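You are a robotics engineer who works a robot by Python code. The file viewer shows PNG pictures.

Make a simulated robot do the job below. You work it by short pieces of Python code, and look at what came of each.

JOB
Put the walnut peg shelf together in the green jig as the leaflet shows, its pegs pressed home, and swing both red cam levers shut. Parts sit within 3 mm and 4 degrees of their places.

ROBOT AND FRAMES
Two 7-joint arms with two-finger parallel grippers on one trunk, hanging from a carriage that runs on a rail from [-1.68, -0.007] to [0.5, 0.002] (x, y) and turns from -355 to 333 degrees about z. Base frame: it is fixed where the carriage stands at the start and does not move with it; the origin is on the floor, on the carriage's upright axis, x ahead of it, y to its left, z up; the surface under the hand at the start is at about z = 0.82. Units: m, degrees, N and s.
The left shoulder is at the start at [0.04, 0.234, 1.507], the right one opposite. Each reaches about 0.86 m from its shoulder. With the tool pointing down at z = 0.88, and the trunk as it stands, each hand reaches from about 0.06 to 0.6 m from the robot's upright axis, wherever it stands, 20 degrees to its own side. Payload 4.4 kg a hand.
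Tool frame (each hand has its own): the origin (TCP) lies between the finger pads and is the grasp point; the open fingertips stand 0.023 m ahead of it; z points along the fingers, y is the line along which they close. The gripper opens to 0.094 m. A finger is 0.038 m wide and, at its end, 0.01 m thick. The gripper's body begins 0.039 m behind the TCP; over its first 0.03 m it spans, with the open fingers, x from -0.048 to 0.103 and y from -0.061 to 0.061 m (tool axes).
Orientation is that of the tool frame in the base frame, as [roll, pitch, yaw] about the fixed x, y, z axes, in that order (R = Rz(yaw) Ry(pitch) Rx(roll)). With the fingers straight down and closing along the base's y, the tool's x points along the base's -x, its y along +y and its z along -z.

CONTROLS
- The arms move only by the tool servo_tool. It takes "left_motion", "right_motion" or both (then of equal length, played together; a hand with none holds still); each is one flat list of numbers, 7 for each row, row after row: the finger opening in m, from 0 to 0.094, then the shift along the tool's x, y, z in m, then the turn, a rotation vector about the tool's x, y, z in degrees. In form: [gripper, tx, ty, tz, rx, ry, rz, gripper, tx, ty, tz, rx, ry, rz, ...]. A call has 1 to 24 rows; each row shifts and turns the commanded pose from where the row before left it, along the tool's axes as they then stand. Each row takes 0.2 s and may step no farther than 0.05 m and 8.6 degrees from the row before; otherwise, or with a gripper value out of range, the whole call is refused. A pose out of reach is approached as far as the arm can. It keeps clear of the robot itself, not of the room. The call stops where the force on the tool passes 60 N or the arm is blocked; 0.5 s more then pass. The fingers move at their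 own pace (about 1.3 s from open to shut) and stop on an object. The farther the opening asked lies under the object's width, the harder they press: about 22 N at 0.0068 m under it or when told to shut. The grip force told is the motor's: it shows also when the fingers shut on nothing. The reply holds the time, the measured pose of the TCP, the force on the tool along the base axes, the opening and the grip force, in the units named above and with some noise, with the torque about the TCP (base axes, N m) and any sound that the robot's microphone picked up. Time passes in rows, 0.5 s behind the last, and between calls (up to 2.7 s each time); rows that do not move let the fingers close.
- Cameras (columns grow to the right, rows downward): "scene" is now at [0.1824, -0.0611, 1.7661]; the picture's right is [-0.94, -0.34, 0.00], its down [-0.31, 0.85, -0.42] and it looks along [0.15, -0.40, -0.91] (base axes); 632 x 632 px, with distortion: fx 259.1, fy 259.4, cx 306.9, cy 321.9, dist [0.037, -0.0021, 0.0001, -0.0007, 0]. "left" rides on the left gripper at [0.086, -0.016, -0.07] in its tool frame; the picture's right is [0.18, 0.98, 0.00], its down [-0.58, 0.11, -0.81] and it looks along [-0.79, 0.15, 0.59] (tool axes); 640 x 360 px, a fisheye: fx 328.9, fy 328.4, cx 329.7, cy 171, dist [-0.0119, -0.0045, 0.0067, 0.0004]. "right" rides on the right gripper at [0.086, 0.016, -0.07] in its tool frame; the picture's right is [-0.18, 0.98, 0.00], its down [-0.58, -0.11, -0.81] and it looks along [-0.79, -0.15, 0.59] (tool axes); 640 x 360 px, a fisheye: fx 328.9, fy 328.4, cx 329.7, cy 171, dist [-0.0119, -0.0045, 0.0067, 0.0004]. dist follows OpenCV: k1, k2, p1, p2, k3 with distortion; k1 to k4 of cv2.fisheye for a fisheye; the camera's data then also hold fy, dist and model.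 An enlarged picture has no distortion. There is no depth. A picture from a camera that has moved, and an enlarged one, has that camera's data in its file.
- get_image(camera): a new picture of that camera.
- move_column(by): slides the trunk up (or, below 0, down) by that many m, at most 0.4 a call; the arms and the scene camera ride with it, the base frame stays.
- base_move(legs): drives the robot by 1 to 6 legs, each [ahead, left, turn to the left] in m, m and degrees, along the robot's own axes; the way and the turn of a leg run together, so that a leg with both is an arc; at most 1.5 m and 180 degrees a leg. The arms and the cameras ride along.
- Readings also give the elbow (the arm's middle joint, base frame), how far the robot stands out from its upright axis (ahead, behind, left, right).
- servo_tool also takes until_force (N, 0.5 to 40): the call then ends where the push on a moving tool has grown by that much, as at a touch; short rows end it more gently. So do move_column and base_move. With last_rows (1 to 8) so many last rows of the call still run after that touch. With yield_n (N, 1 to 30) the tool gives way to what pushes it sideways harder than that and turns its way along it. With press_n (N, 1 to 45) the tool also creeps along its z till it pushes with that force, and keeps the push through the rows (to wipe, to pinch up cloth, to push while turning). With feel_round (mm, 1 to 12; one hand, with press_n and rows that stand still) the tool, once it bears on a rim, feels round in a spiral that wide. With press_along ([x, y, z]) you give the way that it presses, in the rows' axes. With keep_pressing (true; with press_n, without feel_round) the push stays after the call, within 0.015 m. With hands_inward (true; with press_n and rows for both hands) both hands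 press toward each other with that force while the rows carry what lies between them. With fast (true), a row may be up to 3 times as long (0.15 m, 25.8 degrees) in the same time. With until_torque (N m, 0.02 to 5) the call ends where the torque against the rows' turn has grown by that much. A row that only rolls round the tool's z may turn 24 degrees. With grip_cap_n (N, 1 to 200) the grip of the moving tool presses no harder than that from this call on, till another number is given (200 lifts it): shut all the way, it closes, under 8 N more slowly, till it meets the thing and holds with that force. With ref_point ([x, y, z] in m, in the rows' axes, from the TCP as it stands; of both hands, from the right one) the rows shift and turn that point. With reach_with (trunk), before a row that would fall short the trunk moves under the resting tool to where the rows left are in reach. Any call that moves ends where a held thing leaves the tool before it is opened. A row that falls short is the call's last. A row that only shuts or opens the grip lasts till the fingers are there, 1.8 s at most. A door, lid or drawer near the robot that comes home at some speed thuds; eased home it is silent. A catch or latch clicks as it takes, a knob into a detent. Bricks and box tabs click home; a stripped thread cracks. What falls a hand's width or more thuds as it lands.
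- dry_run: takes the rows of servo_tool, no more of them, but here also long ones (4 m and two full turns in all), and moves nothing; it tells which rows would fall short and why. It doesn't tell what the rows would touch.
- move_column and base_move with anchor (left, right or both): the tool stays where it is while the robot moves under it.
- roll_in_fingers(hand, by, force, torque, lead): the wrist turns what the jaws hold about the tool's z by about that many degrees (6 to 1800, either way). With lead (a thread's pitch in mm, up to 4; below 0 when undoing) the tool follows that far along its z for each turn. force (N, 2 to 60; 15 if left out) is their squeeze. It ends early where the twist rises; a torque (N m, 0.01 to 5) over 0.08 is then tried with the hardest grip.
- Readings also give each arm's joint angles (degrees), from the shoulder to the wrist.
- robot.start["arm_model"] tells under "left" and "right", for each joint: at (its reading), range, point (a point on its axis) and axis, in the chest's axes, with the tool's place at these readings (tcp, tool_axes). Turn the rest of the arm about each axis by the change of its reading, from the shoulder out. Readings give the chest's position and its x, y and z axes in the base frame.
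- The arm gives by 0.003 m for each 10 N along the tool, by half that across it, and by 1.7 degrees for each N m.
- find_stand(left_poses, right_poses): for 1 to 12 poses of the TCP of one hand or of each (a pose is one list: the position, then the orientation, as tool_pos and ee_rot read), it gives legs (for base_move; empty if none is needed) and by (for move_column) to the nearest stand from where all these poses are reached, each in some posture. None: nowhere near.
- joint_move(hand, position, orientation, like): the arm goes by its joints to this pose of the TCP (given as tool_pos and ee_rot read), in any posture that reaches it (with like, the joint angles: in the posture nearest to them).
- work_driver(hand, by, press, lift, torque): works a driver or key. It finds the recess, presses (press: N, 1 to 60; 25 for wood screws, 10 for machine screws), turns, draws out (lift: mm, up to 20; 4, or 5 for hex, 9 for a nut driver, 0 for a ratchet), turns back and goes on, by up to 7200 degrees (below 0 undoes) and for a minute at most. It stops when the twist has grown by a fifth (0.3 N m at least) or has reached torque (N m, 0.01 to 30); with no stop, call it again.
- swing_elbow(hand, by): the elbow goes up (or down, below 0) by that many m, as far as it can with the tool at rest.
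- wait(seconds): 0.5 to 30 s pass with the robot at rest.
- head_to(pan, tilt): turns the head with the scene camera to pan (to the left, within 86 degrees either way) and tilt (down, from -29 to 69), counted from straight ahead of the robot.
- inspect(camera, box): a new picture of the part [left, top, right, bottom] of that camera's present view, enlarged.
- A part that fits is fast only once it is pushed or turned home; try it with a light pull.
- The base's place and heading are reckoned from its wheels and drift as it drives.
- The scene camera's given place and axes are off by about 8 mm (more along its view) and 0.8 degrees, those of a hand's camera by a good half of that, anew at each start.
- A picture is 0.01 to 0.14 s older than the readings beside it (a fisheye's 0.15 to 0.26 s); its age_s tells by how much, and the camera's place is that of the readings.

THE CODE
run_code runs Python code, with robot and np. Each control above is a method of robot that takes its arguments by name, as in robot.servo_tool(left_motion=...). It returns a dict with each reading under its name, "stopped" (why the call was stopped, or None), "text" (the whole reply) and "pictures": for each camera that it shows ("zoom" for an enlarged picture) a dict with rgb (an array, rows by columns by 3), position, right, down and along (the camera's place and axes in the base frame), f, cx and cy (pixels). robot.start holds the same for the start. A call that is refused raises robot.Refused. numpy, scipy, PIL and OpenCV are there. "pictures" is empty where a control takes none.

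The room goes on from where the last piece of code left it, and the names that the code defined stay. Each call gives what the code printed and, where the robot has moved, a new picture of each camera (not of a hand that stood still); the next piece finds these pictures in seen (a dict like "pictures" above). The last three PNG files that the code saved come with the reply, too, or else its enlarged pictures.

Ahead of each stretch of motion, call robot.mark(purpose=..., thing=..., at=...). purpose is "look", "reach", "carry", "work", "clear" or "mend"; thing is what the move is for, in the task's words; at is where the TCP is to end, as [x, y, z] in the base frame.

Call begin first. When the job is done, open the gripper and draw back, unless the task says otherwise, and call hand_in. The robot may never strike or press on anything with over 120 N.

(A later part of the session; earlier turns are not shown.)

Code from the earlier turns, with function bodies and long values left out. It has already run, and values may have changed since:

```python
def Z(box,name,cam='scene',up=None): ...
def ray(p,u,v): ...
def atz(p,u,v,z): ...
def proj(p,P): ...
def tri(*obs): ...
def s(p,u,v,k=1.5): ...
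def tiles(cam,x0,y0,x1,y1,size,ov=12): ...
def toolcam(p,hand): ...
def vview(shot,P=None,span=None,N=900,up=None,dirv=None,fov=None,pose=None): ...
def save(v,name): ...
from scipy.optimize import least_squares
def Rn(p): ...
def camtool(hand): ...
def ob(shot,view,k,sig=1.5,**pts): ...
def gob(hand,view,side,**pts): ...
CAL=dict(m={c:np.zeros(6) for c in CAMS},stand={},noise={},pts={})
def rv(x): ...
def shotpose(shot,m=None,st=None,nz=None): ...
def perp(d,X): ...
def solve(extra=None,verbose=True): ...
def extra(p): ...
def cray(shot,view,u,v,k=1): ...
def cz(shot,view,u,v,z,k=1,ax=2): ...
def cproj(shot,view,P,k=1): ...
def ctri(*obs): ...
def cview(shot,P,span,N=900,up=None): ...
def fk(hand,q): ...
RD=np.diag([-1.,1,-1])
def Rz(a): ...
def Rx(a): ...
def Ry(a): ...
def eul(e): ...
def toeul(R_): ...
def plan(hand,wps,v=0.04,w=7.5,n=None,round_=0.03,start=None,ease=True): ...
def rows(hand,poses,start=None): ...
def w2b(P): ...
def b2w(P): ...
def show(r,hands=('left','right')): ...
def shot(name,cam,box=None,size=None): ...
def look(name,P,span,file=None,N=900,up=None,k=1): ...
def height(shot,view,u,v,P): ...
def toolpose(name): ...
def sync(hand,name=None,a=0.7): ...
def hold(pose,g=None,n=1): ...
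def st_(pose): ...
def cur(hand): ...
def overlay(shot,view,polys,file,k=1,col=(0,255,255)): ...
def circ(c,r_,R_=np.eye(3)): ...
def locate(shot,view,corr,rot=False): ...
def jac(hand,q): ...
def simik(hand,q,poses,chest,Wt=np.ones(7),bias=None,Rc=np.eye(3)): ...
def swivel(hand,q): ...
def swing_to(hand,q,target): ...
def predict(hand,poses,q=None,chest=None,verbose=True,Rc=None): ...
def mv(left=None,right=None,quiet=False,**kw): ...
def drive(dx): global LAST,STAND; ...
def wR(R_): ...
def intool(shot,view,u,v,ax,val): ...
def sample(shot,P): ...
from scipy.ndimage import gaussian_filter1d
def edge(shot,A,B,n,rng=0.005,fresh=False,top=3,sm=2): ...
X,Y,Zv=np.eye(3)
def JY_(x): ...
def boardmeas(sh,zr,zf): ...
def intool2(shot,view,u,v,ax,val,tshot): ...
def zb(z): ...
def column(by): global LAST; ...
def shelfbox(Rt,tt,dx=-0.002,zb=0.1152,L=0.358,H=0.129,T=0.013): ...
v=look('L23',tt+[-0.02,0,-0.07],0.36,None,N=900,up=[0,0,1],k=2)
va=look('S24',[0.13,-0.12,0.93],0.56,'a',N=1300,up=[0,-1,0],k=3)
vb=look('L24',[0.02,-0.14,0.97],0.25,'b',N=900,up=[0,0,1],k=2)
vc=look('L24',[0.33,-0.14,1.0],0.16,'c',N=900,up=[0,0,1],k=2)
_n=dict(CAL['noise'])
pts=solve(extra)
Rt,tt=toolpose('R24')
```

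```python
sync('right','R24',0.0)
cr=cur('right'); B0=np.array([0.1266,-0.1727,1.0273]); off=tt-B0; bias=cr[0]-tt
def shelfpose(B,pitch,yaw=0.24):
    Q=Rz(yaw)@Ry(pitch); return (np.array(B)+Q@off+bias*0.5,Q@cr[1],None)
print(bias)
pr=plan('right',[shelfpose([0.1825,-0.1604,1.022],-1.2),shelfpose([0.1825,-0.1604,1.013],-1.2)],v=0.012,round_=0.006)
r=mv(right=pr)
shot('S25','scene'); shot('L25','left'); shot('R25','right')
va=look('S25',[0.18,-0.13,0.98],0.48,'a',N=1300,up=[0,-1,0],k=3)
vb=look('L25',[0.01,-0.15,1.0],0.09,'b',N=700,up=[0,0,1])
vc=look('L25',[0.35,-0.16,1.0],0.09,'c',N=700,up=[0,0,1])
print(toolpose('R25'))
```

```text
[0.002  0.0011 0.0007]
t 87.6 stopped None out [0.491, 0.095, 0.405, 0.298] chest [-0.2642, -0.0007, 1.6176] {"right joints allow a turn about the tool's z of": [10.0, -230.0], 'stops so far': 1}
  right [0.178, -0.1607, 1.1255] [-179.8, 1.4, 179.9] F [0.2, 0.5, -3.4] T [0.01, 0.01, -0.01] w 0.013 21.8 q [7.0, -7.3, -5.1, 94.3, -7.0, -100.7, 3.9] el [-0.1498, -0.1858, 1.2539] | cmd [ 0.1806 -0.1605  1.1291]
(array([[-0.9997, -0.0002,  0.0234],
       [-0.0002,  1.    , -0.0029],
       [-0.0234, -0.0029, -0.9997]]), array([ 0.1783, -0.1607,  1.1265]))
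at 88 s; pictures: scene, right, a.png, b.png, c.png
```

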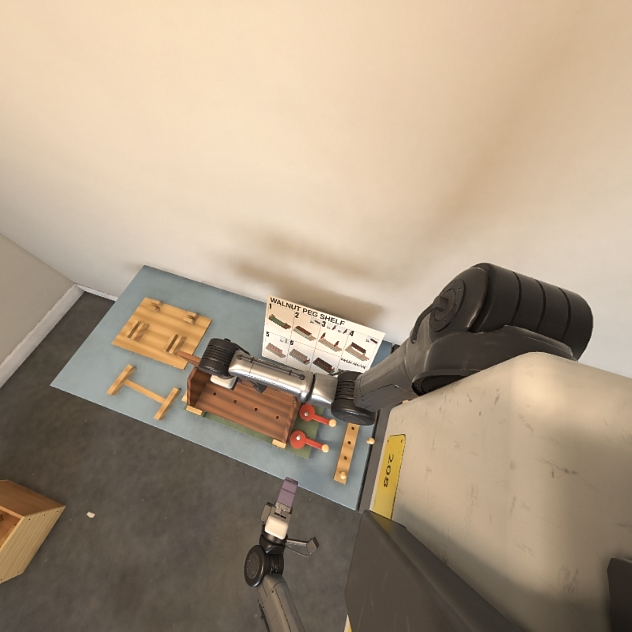

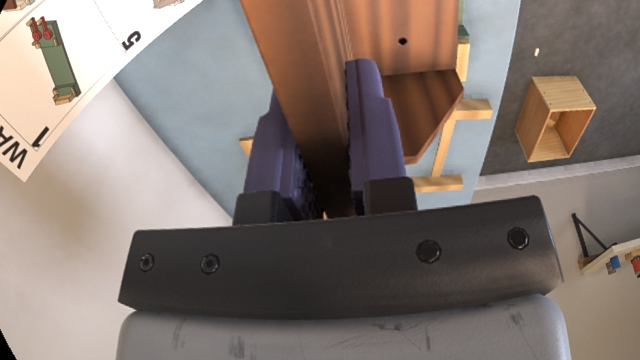

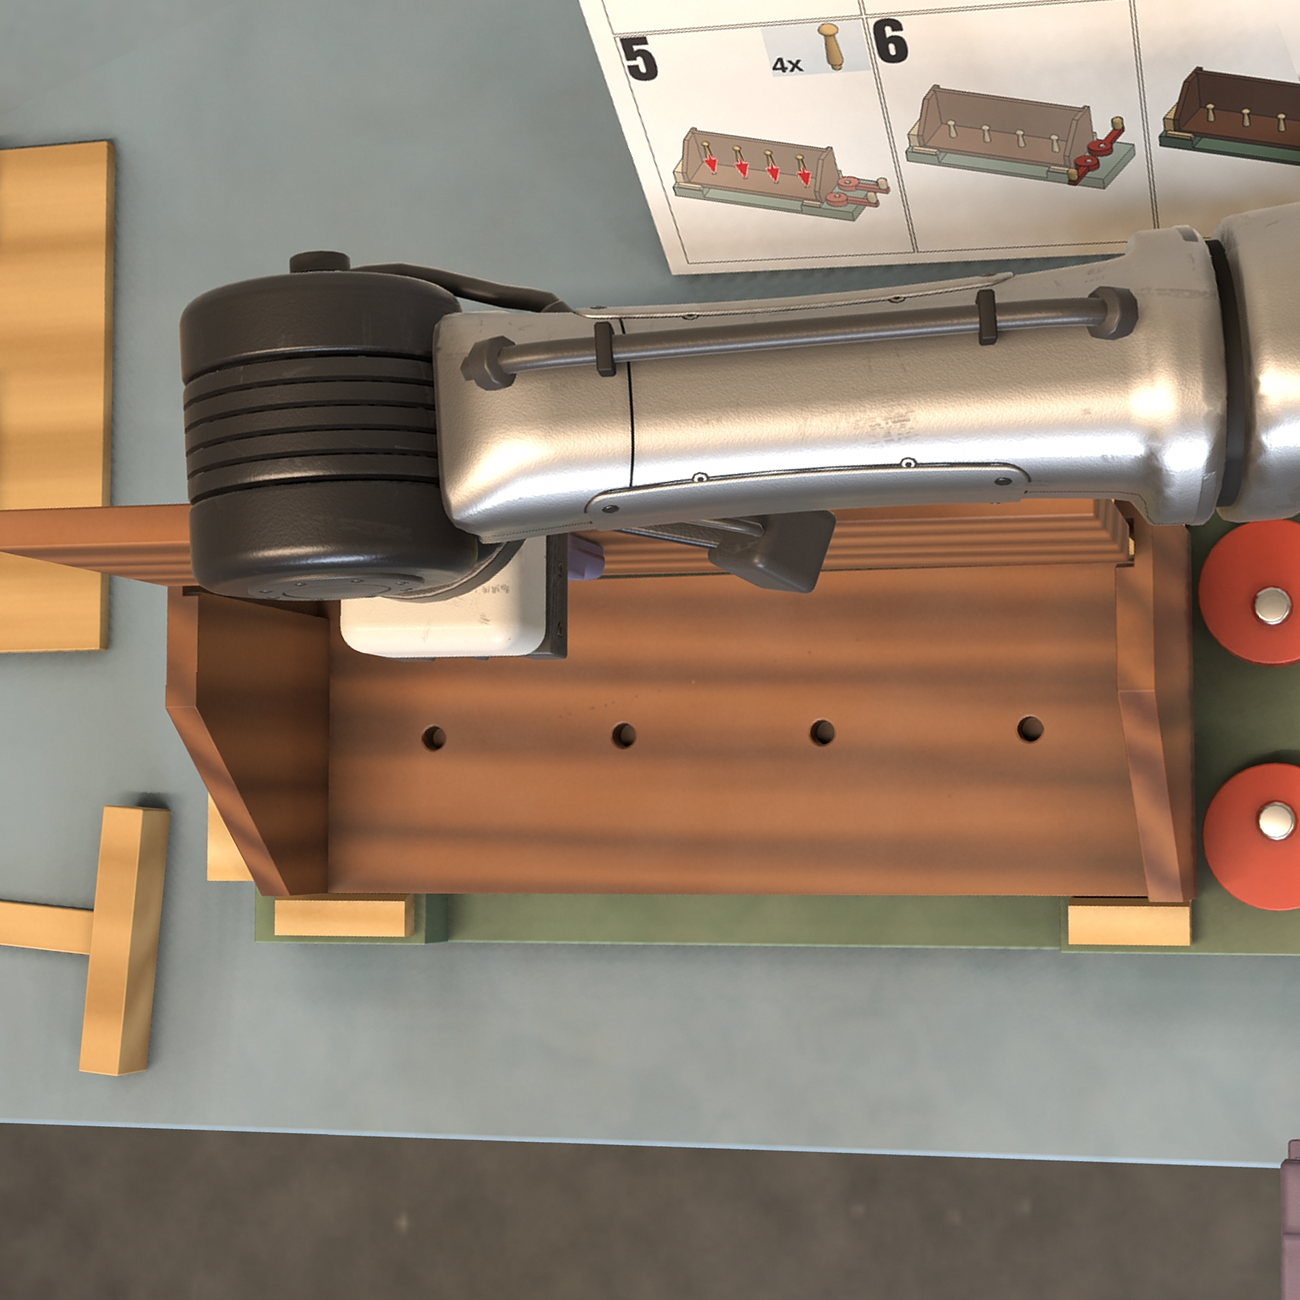

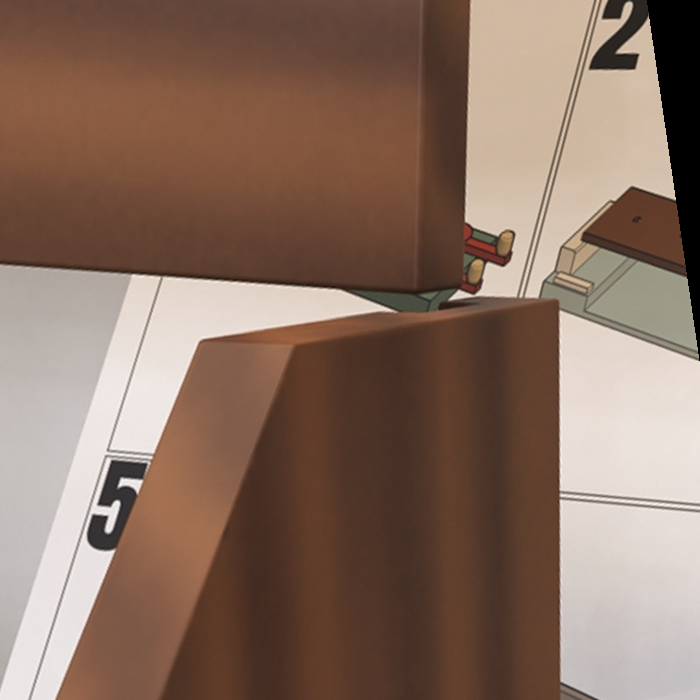

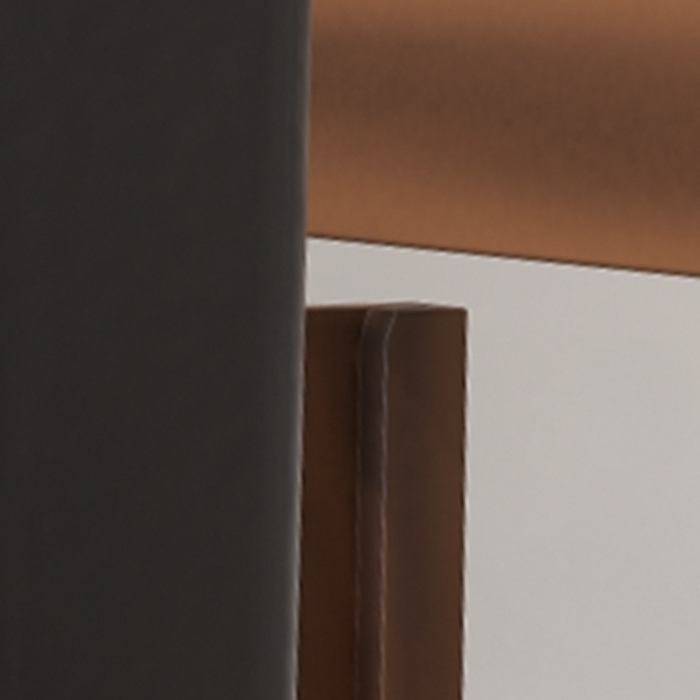

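```python
va=look('S25',[0.005,-0.16,1.006],0.05,'a',N=700,up=[0,-1,0])
vd=look('S25',[0.355,-0.158,1.01],0.05,'b',N=700,up=[0,-1,0])
print(edge('S25',[0.012,-0.155,1.007],[0.03,-0.155,1.0075],Y,rng=0.003),edge('S25',[0.0015,-0.153,1.005],[0.005,-0.153,1.005],Y,rng=0.003))
print(edge('S25',[0.357,-0.153,1.015],[0.36,-0.153,1.015],Y,rng=0.003))
print(cz('L25',vb,417,290,-0.1545,ax=1),cz('L25',vb,559,299,-0.1805,ax=1),cz('L25',vc,310,236,-0.1538,ax=1),cz('L25',vc,469,309,-0.1788,ax=1))
```

```text
[(-154.8, 5.5), (-156.0, 3.8), (-157.7, 3.6)] [(-153.4, 12.9), (-154.7, 8.4), (-155.4, 4.4)]
[(-155.6, 3.4), (-154.7, 3.3), (-152.4, 0.5)]
[ 0.0026 -0.1545  1.0077] [-0.0052 -0.1805  1.005 ] [ 0.3495 -0.1538  1.0147] [ 0.3511 -0.1788  1.0047]
at 88 s; pictures: a.png, b.png
```

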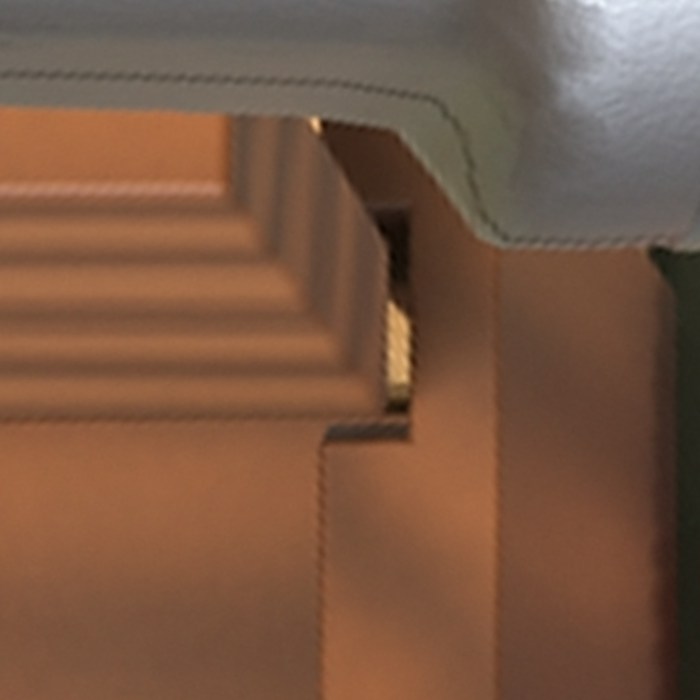

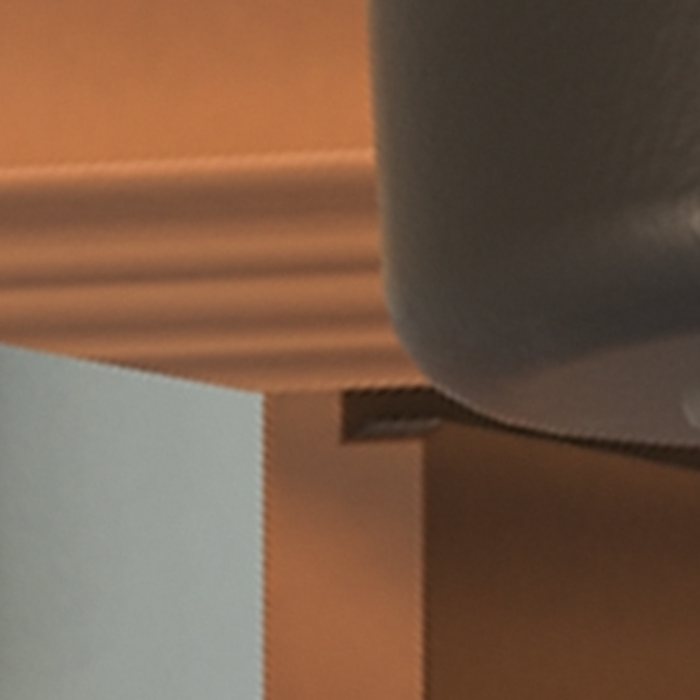

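```python
cr=cur('right'); offc=np.array([-0.0045,0,0.115]); Bc=cr[0]-offc
def sp(d,pitch,yaw=0.26):
    Q=Rz(yaw)@Ry(pitch); return (Bc+np.array(d)+Q@offc,Q@cr[1],None)
pr=plan('right',[sp([0,0.0008,-0.007],-0.4),sp([-0.0072,0.0008,-0.0075],-0.4),sp([-0.0072,0.0008,-0.017],1.2)],v=0.0025,round_=0.002,ease=False)
print(len(pr)); r=mv(right=pr,until_force=4)
shot('S26','scene'); shot('L26','left'); shot('R26','right')
va=look('S26',[0.005,-0.16,1.006],0.05,'a',N=600,up=[0,-1,0])
vd=look('S26',[0.355,-0.158,1.01],0.05,'b',N=600,up=[0,-1,0])
vb=look('L26',[0.1,-0.15,1.0],0.36,'c',N=1100,up=[0,0,1],k=2)
print(toolpose('R26'))
```

```text
10
t 90.7 stopped None out [0.488, 0.095, 0.405, 0.298] chest [-0.2642, -0.0008, 1.6176] {"right joints allow a turn about the tool's z of": [10.0, -230.0], 'stops so far': 1}
  right [0.1729, -0.1596, 1.1115] [-179.8, 0.0, -179.7] F [0.4, -1.1, -5.1] T [-0.1, 0.0, -0.03] w 0.013 22.1 q [6.8, -7.2, -5.0, 91.9, -6.8, -99.3, 3.9] el [-0.1526, -0.1893, 1.2532] | cmd [ 0.1758 -0.1598  1.1122]
(array([[-1.    , -0.0035,  0.0012],
       [-0.0035,  1.    , -0.0038],
       [-0.0012, -0.0038, -1.    ]]), array([ 0.1737, -0.1606,  1.1112]))
at 91 s; pictures: scene, right, a.png, b.png, c.png
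```

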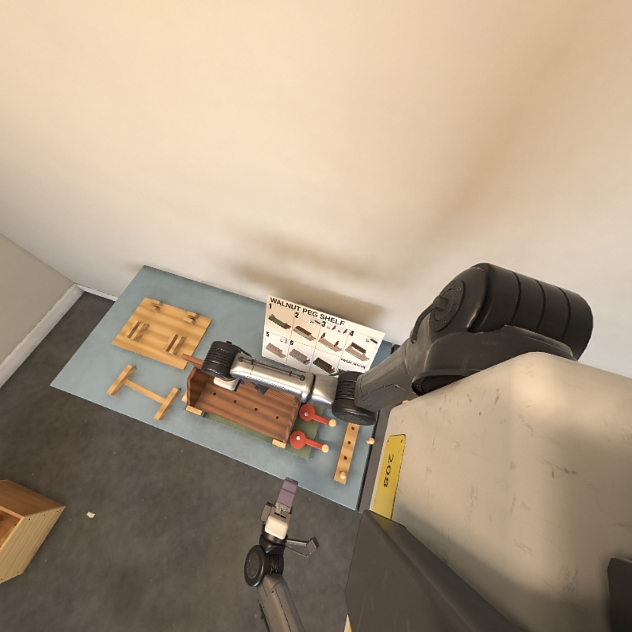

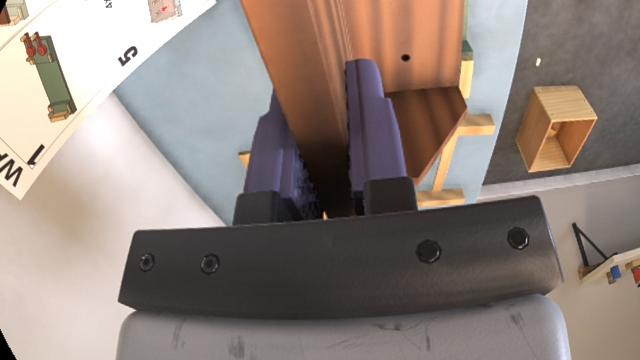

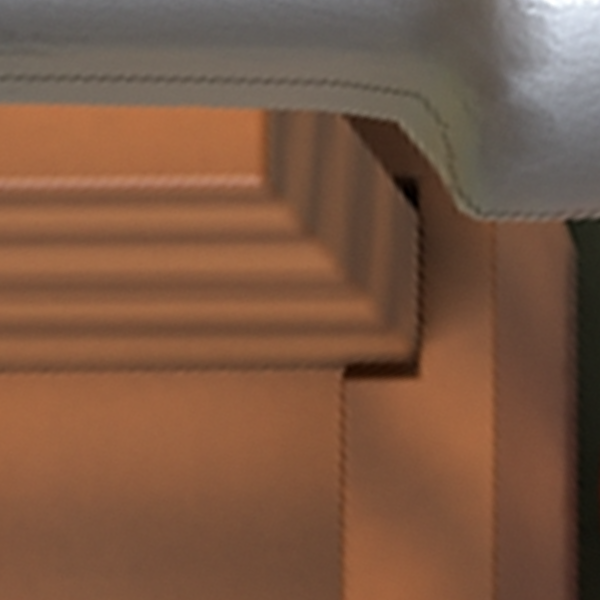

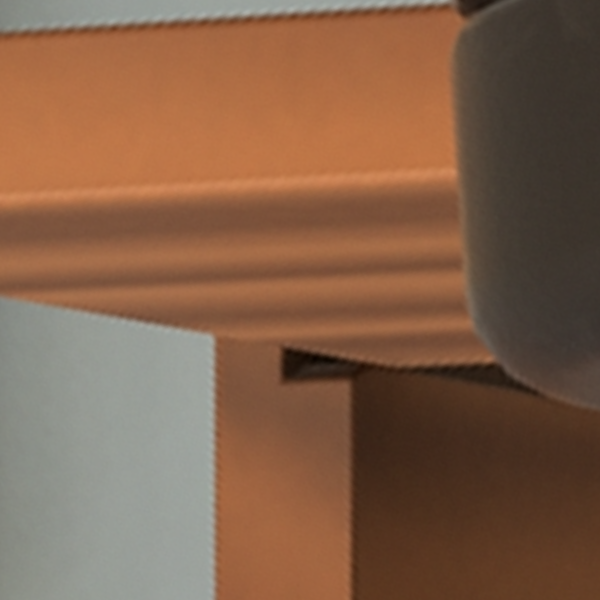

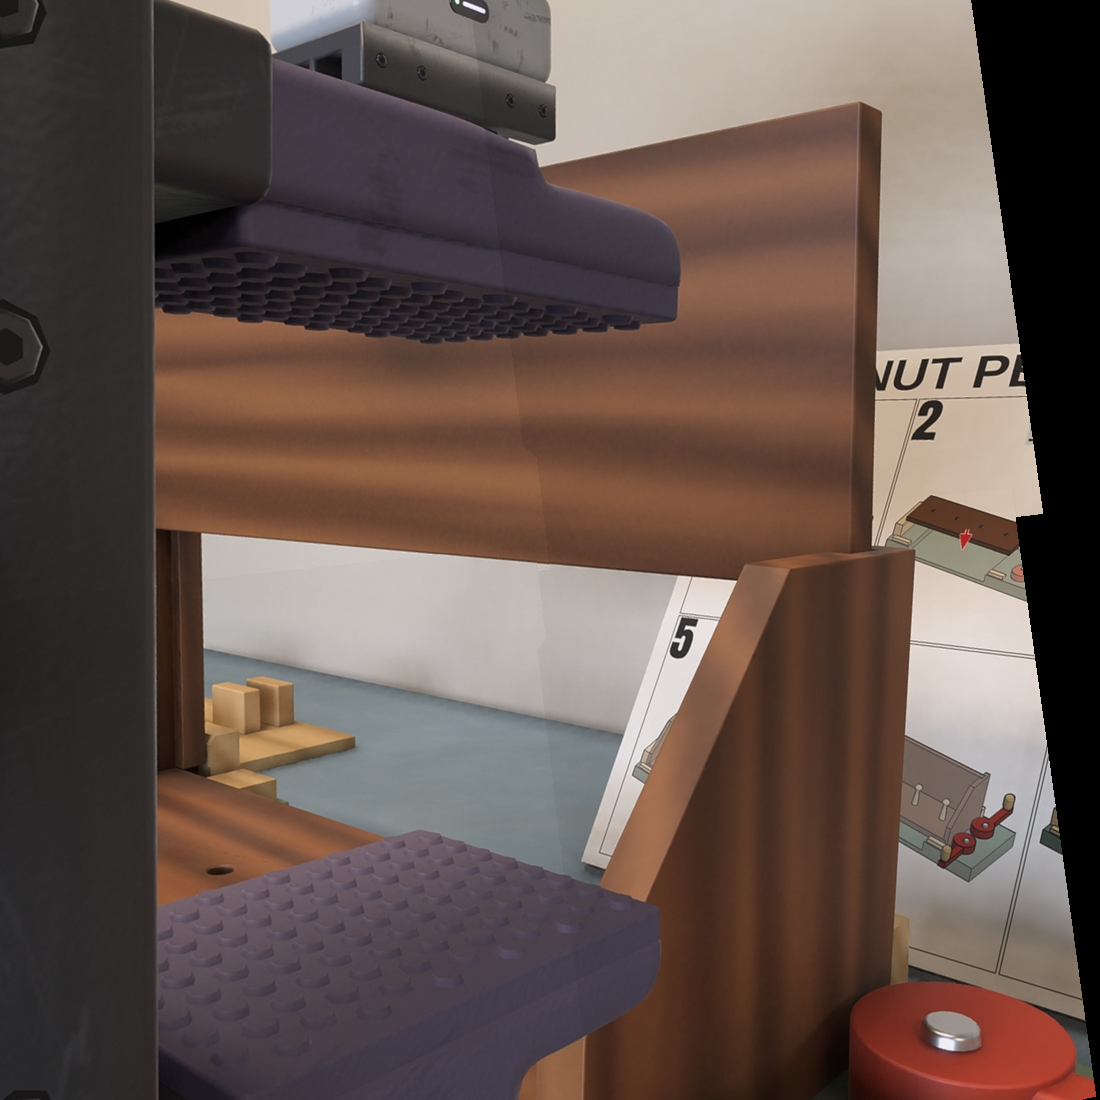

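```python
print(cz('S26',va,419,300,1.005),cz('S26',vd,283,370,1.005))
cr=cur('right'); b=cr[0]+[0.0047,0.0002,0]; R1_=Rx(0.12)@cr[1]
pr=plan('right',[(b+[0,0,-0.012],R1_,None),(b+[0,0,-0.115],None,None)],v=0.007,round_=0.003,ease=False)
pr+=plan('right',[(b+[0,0,-0.124],None,None)],start=st_(pr[-1]),n=5,ease=False)
print(len(pr)); r=mv(right=pr,until_force=7)
shot('S27','scene'); shot('L27','left'); shot('R27','right')
va=look('S27',[0.18,-0.11,0.94],0.5,'a',N=1200,up=[0,-1,0],k=3)
vb=look('L27',[0.1,-0.15,0.96],0.36,'c',N=1100,up=[0,0,1],k=2)
print(toolpose('R27'))
```

```text
[-0.0049 -0.16    1.005 ] [ 0.3591 -0.1527  1.005 ]
22
t 96.9 stopped stopped in row 22 (right hand): the force on the tool changed by as much as was asked; the commanded pose now lies on the row's line, as far along as the tool got out [0.494, 0.095, 0.404, 0.298] chest [-0.2642, -0.0009, 1.6175] {"right joints allow a turn about the tool's z of": [30.0, -220.0], 'stops so far': 1, 'stopped in row 22 (right hand)': "the force on the tool changed by as much as was asked; the commanded pose now lies on the row's line, as far along as the tool got"}
  right [0.1792, -0.1601, 0.9915] [-179.9, 0.0, -179.7] F [-1.0, -2.2, -1.8] T [-0.06, 0.04, -0.02] w 0.013 21.8 q [10.3, -6.3, -4.0, 66.3, -5.7, -77.1, 5.5] el [-0.1286, -0.1948, 1.2548] | cmd [ 0.1792 -0.1601  0.9915]
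(array([[-1.    , -0.0036,  0.0019],
       [-0.0036,  1.    , -0.0016],
       [-0.0019, -0.0016, -1.    ]]), array([ 0.179 , -0.1599,  0.9914]))
at 97 s; pictures: scene, right, a.png, c.png
```

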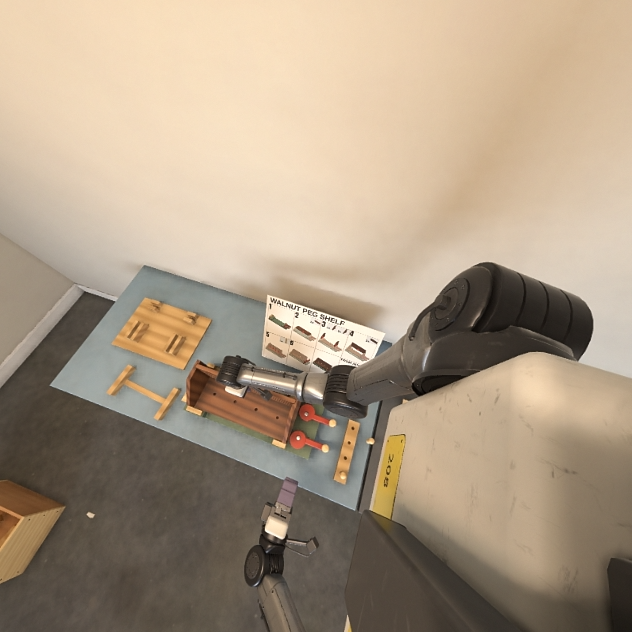

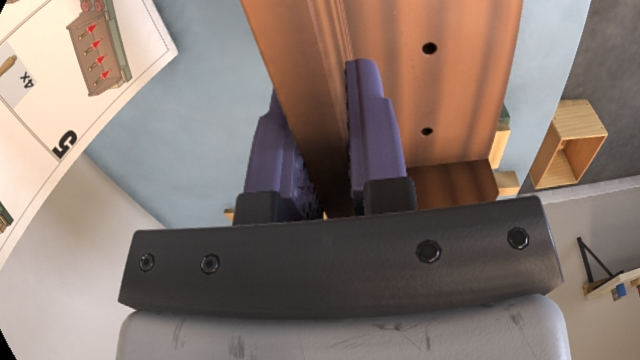

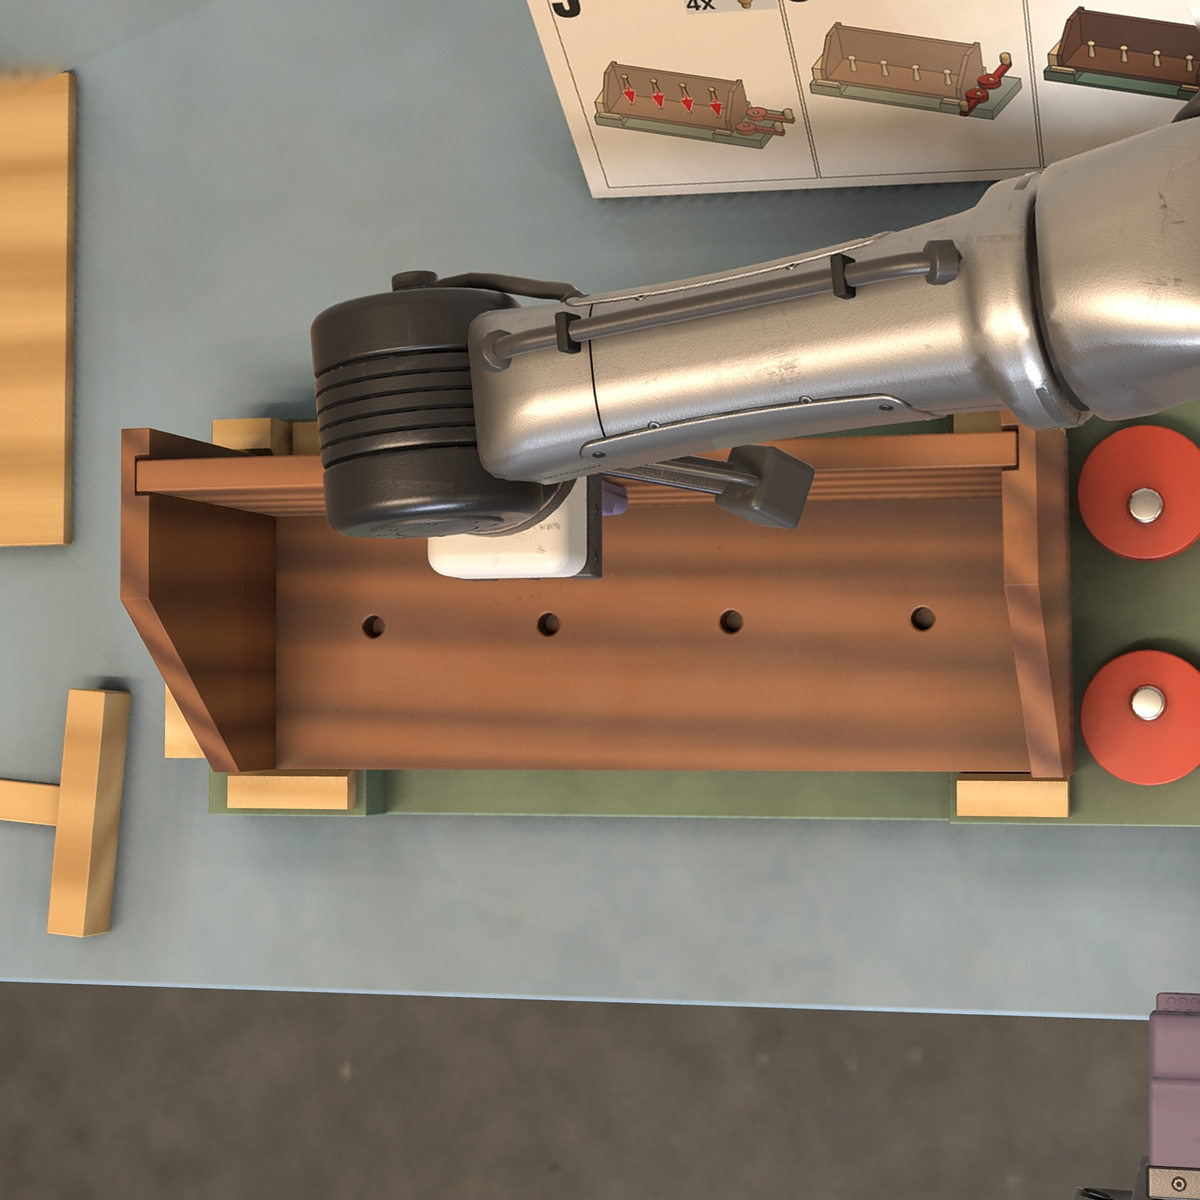

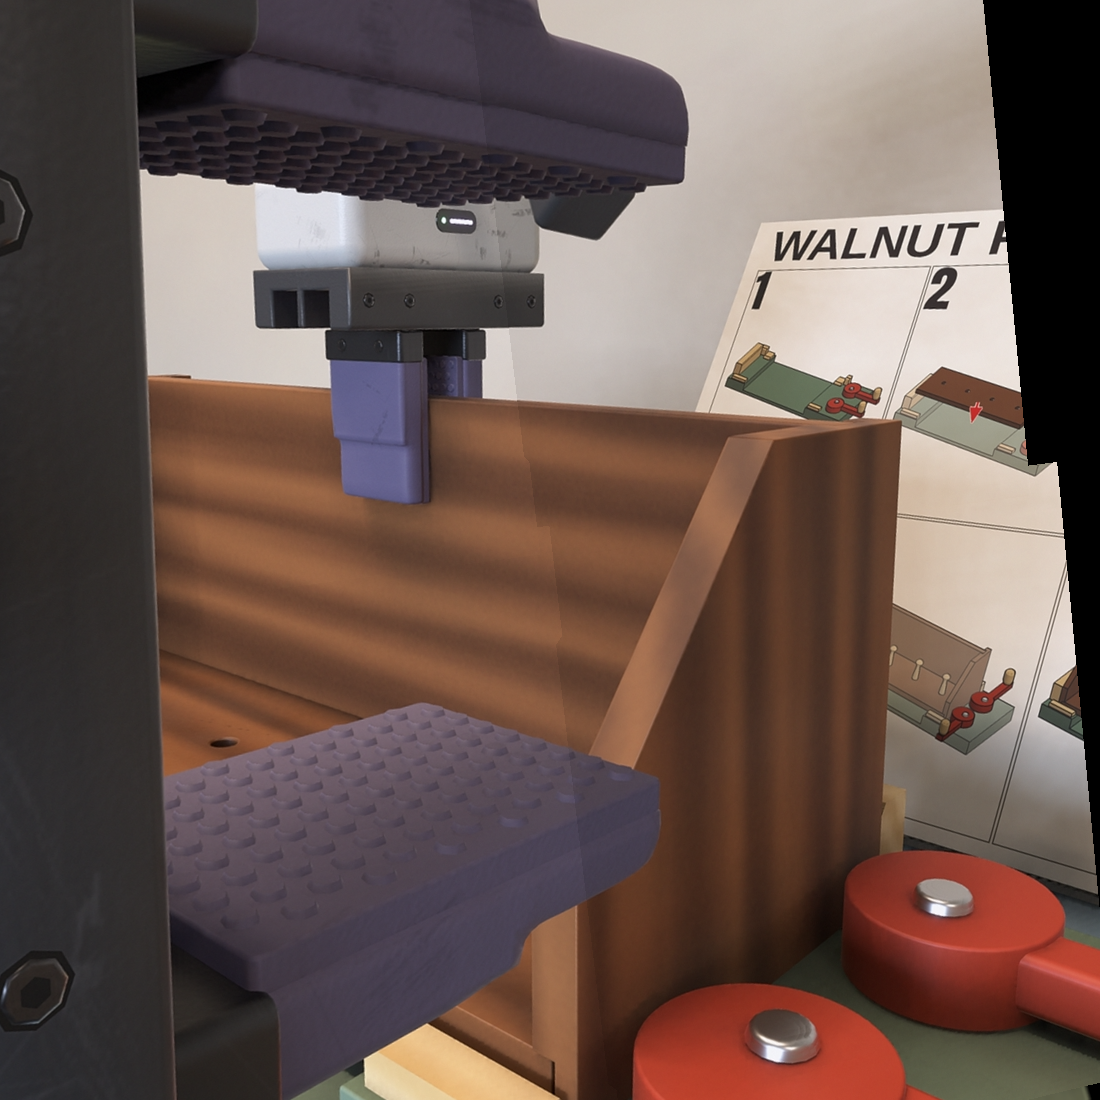

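```python
va=look('S27',[-0.31,-0.2,0.82],0.7,'a',N=900,up=[0,-1,0],k=3)
vb=cview('S2',[-0.36,-0.2,0.82],0.7,900,[0,-1,0]); save(vb,'b')
vc=cview('R18',[-0.36,-0.05,0.82],0.5,800,[0,0,1]); save(vc,'c')
```

```text
at 97 s; pictures: a.png, b.png, c.png
```

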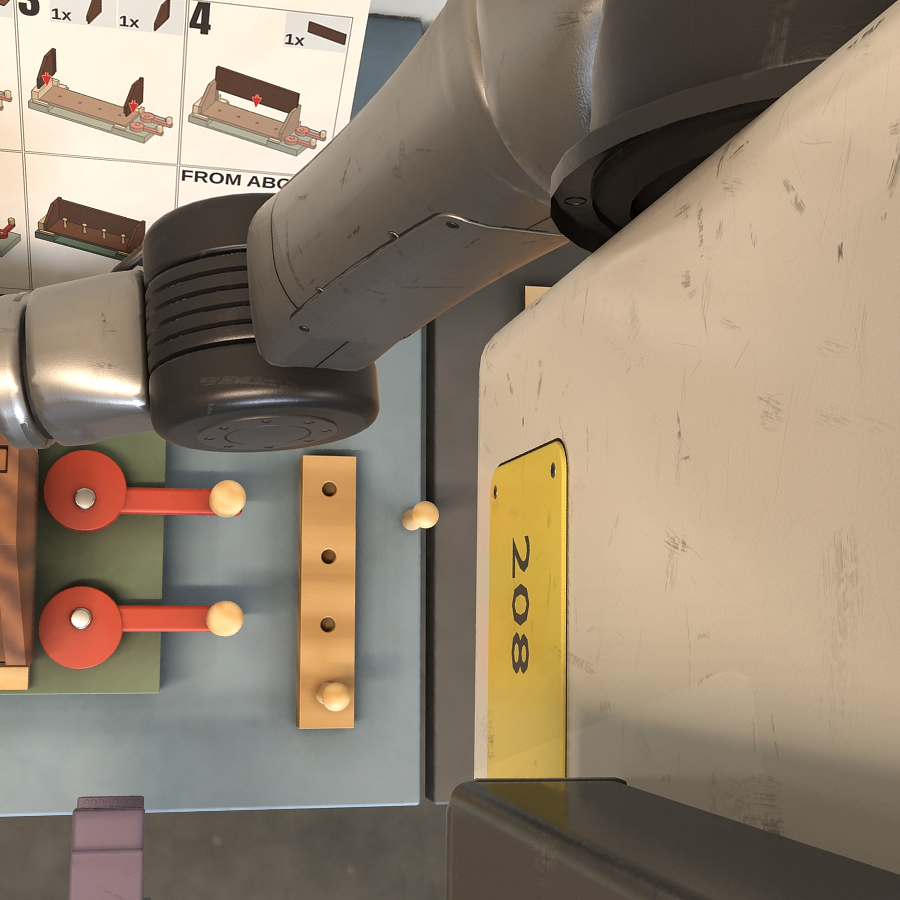

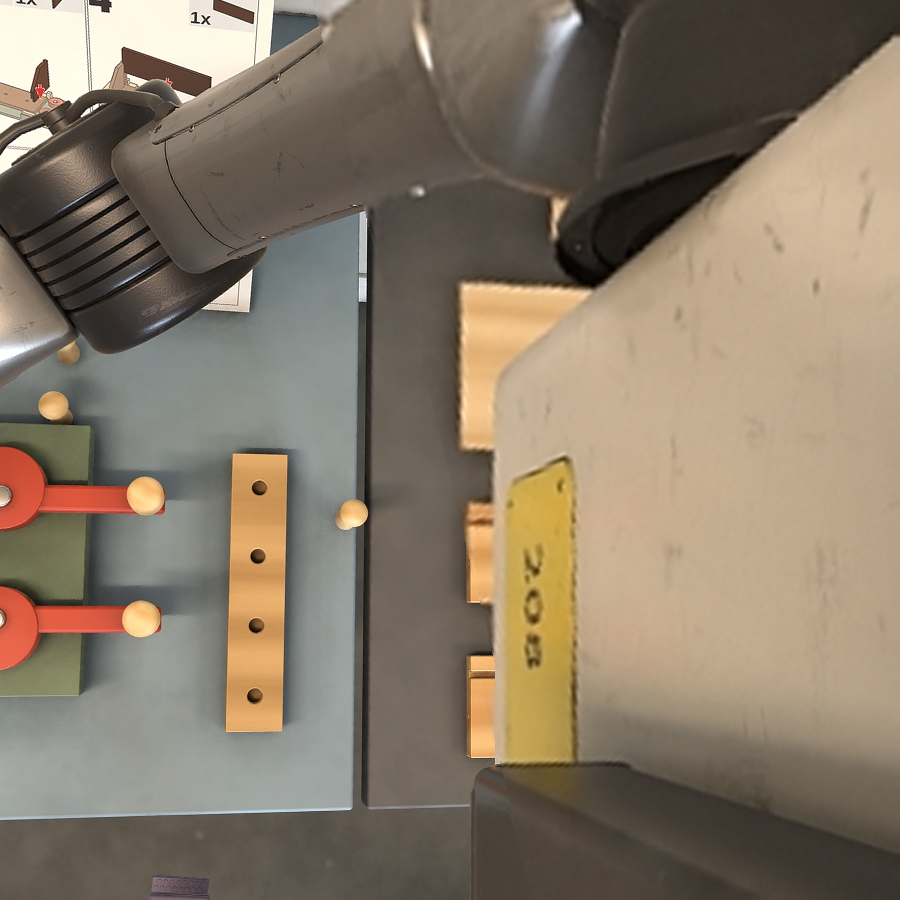

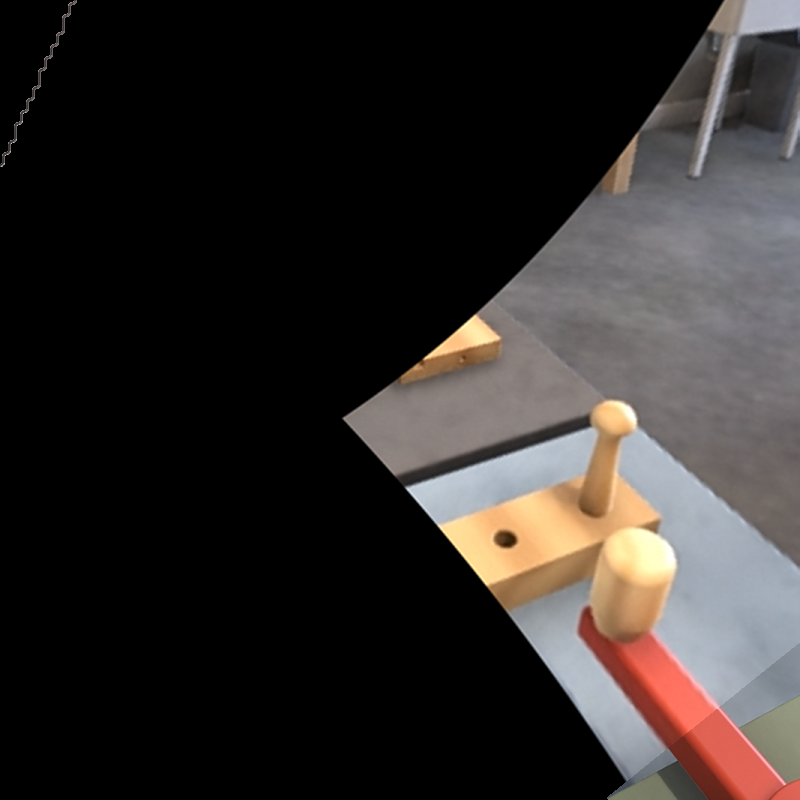

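```python
print(ctri(('S27',va,525,286),('S2',vb,459,281)))
def holefit(shot,P,r0=0.0056,fresh=True,rng=0.002,sides=None):
    """centre of a hole's outer rim, from radial edges in the plane of the board"""
    P=np.array(P,float)
    if fresh: look(shot,P,0.03,N=60)
    for it in range(3):
        a=np.linspace(0,2*np.pi,48,endpoint=False); rr=np.arange(r0-rng,r0+rng,0.00005)
        U=np.stack([np.cos(a),np.sin(a),0*a],1); im=sample(shot,P+U[:,None,:]*rr[None,:,None])
        if im is None: return None
        g=gaussian_filter1d(im.sum(2),3,axis=1,order=1); e=rr[g.argmax(1)]
        s_=least_squares(lambda x:(e-x[2]-U[:,:2]@x[:2])/0.0002,[0,0,r0],loss='cauchy',x_scale=1e-3); P[:2]+=s_.x[:2]
    return P,s_.x[2]
K={1:np.array([0.3054,-0.1019,0.876]),2:np.array([0.2216,-0.1023,0.876]),3:np.array([0.1378,-0.1029,0.876]),4:np.array([0.0537,-0.1034,0.876])}
for i in K: print(i,holefit('S27',K[i]))
P4=np.array([*pts['P4h'][:2],0.885]); print(pts['P4h'],pts['P3h'],pts['P2h'],pts['H4'])
cr=cur('right'); RV=wR(Rz(0.27)@RD)
pr=hold(cr,0.04,1)
pr+=plan('right',[(cr[0]+[0,0,0.07],None,0.04),([-0.12,-0.15,1.06],RV,None),(w2b(P4+[0,0,0.115]),None,None),(w2b(P4+[0,0,0.055]),None,None)],start=st_(pr[-1]),v=0.04,round_=0.025)
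Q,E,mg=predict('right',pr+[(w2b(P4+[0,0,0.012]),RV,0.04)]); print(len(pr),robot.dry_run(right_motion=rows('right',pr+[(w2b(P4+[0,0,0.012]),RV,0.04)]))['text'])
save(cview('S27',[0.18,-0.1,0.876],0.34,500,[0,-1,0]),'a')
```

```text
(array([-0.3553, -0.3189,  0.877 ]), array([0.0001, 0.0001]))
1 (array([ 0.3053, -0.102 ,  0.876 ]), np.float64(0.005118150016078742))
2 (array([ 0.2215, -0.1023,  0.876 ]), np.float64(0.005259681924934669))
3 (array([ 0.1379, -0.1031,  0.876 ]), np.float64(0.005024539885633933))
4 (array([ 0.0542, -0.1038,  0.876 ]), np.float64(0.0050333878978016415))
[-0.2784 -0.1431  0.8833] [-0.0739 -0.2599  0.8842] [-0.071  -0.2115  0.8881] [-0.2137 -0.0141  0.8431]
right elbow ymin -0.208 zmin 1.245 end [-0.4597 -0.2041  1.3245] q [-43.  -4. -11.  82. -15. -41.  16.] margin [ 13.  16. 134.  27. 149.  23. 156.] sw 6
18 every row is in reach
at 97 s; pictures: scene, a.png
```

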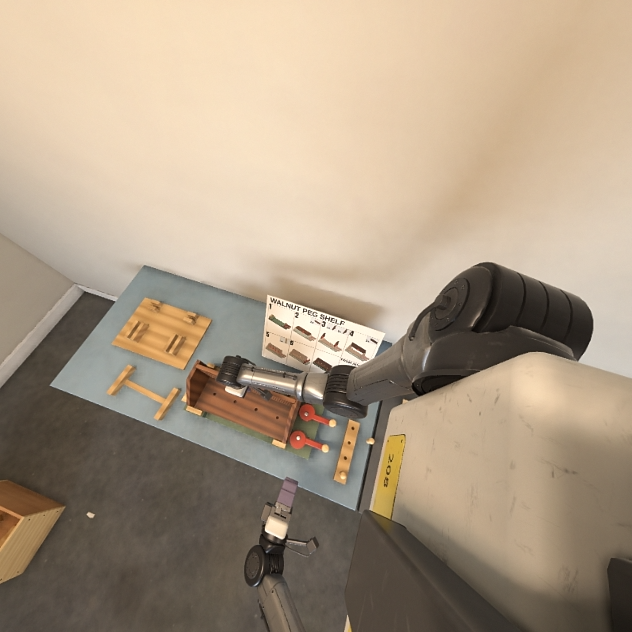

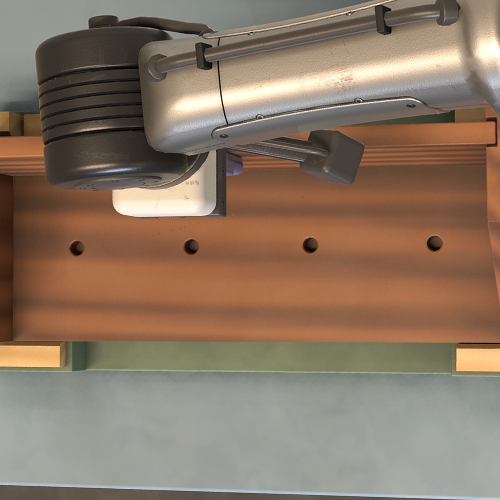

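```python
robot.mark(purpose='reach',thing='first peg, at the end of the table',at=list(map(float,w2b(P4+[0,0,0.012]))))
r=mv(right=pr)
shot('R28','right'); shot('S28','scene')
def pegmodel(head,axis=np.array([0,0,1.])):
    a=np.cross(axis,[0,1,0.]); a/=np.linalg.norm(a); R_=np.stack([a,np.cross(axis,a),axis],1)
    return [circ(head,0.0099,R_),circ(head-axis*0.053,0.0078,R_),circ(head-axis*0.064,0.00475,R_)]
v=look('R28',P4+[0,0,-0.02],0.10,None,N=800); overlay('R28',v,pegmodel(P4),'a'); print(toolpose('R28')[1],cproj('R28',v,P4))
va=look('S28',[0.18,-0.11,0.94],0.5,'b',N=1000,up=[0,-1,0],k=3)
```

```text
t 102.5 stopped None out [0.25, 0.295, 0.405, 0.294] chest [-0.2641, -0.0007, 1.6176] {"right joints allow a turn about the tool's z of": [20.0, -310.0], 'stops so far': 1}
  right [-0.2806, -0.1432, 0.9389] [-179.9, 0.0, -179.7] F [0.4, -0.2, -0.3] T [0.02, 0.0, 0.0] w 0.04 0.1 q [-48.6, -2.9, -11.7, 93.5, -14.9, -46.7, 15.2] el [-0.4889, -0.2077, 1.3477] | cmd [-0.2791 -0.1425  0.94  ]
[-0.2796 -0.144   0.9398] [[400.9271 489.9085]]
at 103 s; pictures: scene, right, a.png, b.png
```

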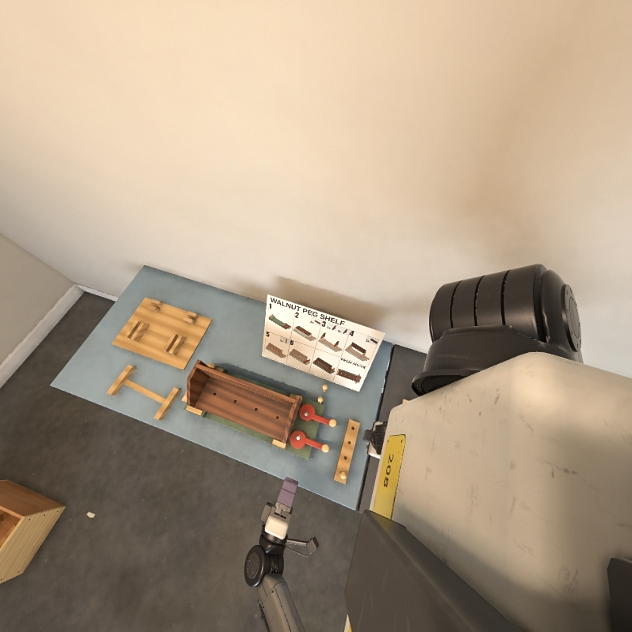

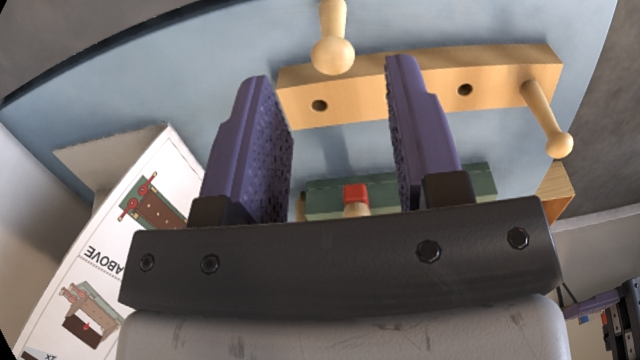

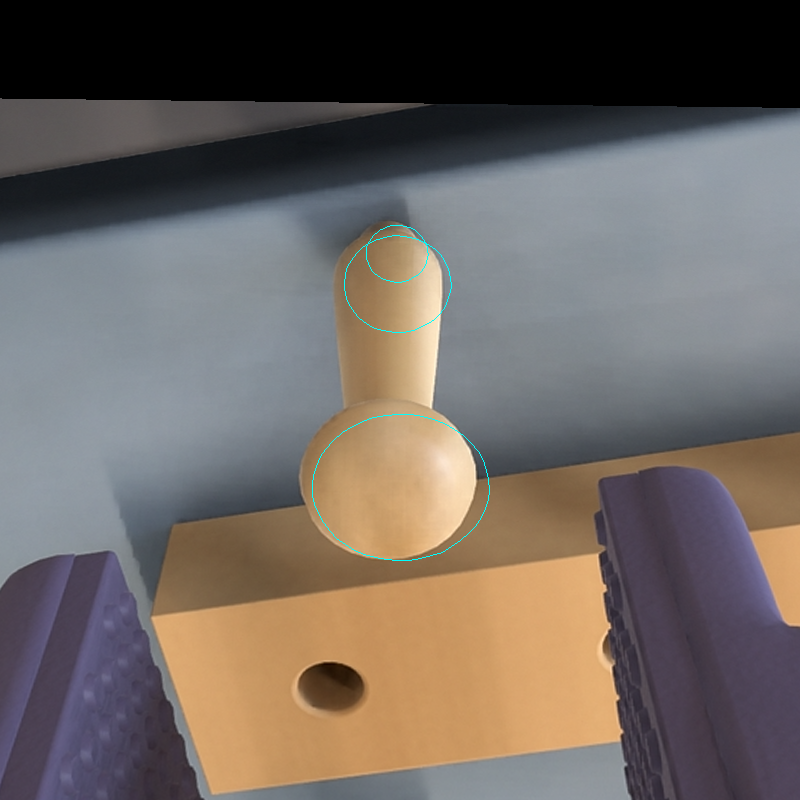

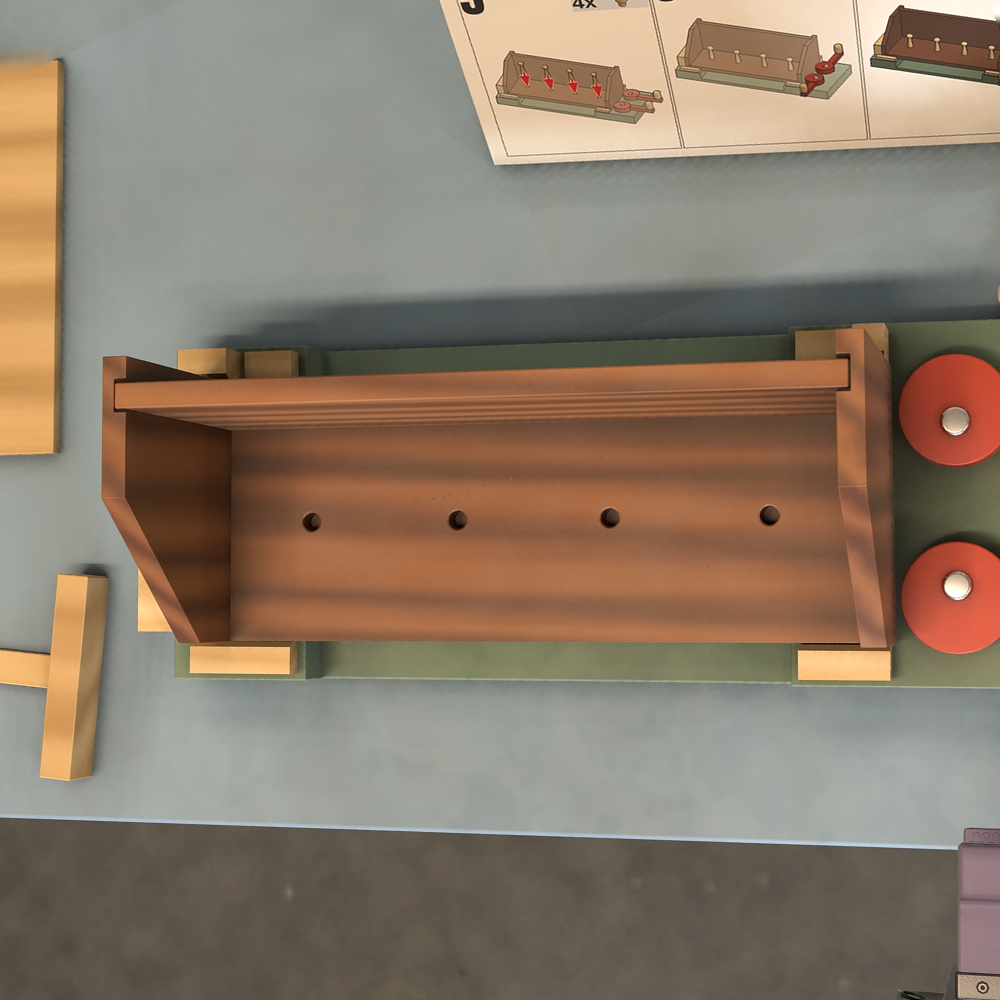

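```python
def grabpeg(name,v,uv,z,dep=0.011,g=None):
    Rt,tt=toolpose(name); hd=cz(name,v,*uv,z); d=hd-Rt[:,2]*dep-tt; print('head',hd,'move',d)
    cr=cur('right')
    pr=plan('right',[(cr[0]+d*[1,1,0.35],None,g),(cr[0]+d,None,None)],v=0.012,round_=0.005); pr+=hold(pr[-1],0.0,2)
    return mv(right=pr),hd
r,hd=grabpeg('R28',v,(388,479.5),0.885)
shot('R29','right'); Rt,tt=toolpose('R29'); print(tt)
v=look('R29',tt+Rt@[0,0,0.035],0.09,None,N=800); overlay('R29',v,pegmodel(tt+Rt@[0,0,0.011]),'a')
```

```text
head [-0.28   -0.1443  0.885 ] move [-0.0005 -0.0003 -0.0438]
t 105.0 stopped None out [0.251, 0.268, 0.405, 0.295] chest [-0.2641, -0.0007, 1.6176] {'left_mean force': [0.19, 0.21, 0.21], 'right_mean force': [-0.01, -0.38, -0.23], "right joints allow a turn about the tool's z of": [10.0, -310.0], 'stops so far': 1}
  right [-0.2806, -0.143, 0.8952] [-179.9, 0.1, -179.8] F [0.2, -0.4, -0.3] T [0.01, 0.0, -0.01] w 0.0182 22.4 q [-43.2, -3.4, -10.8, 82.2, -15.3, -40.7, 16.5] el [-0.4578, -0.2059, 1.3219] | cmd [-0.2796 -0.1427  0.8962]
[-0.2797 -0.1443  0.8951]
at 105 s; pictures: scene, right, a.png
```

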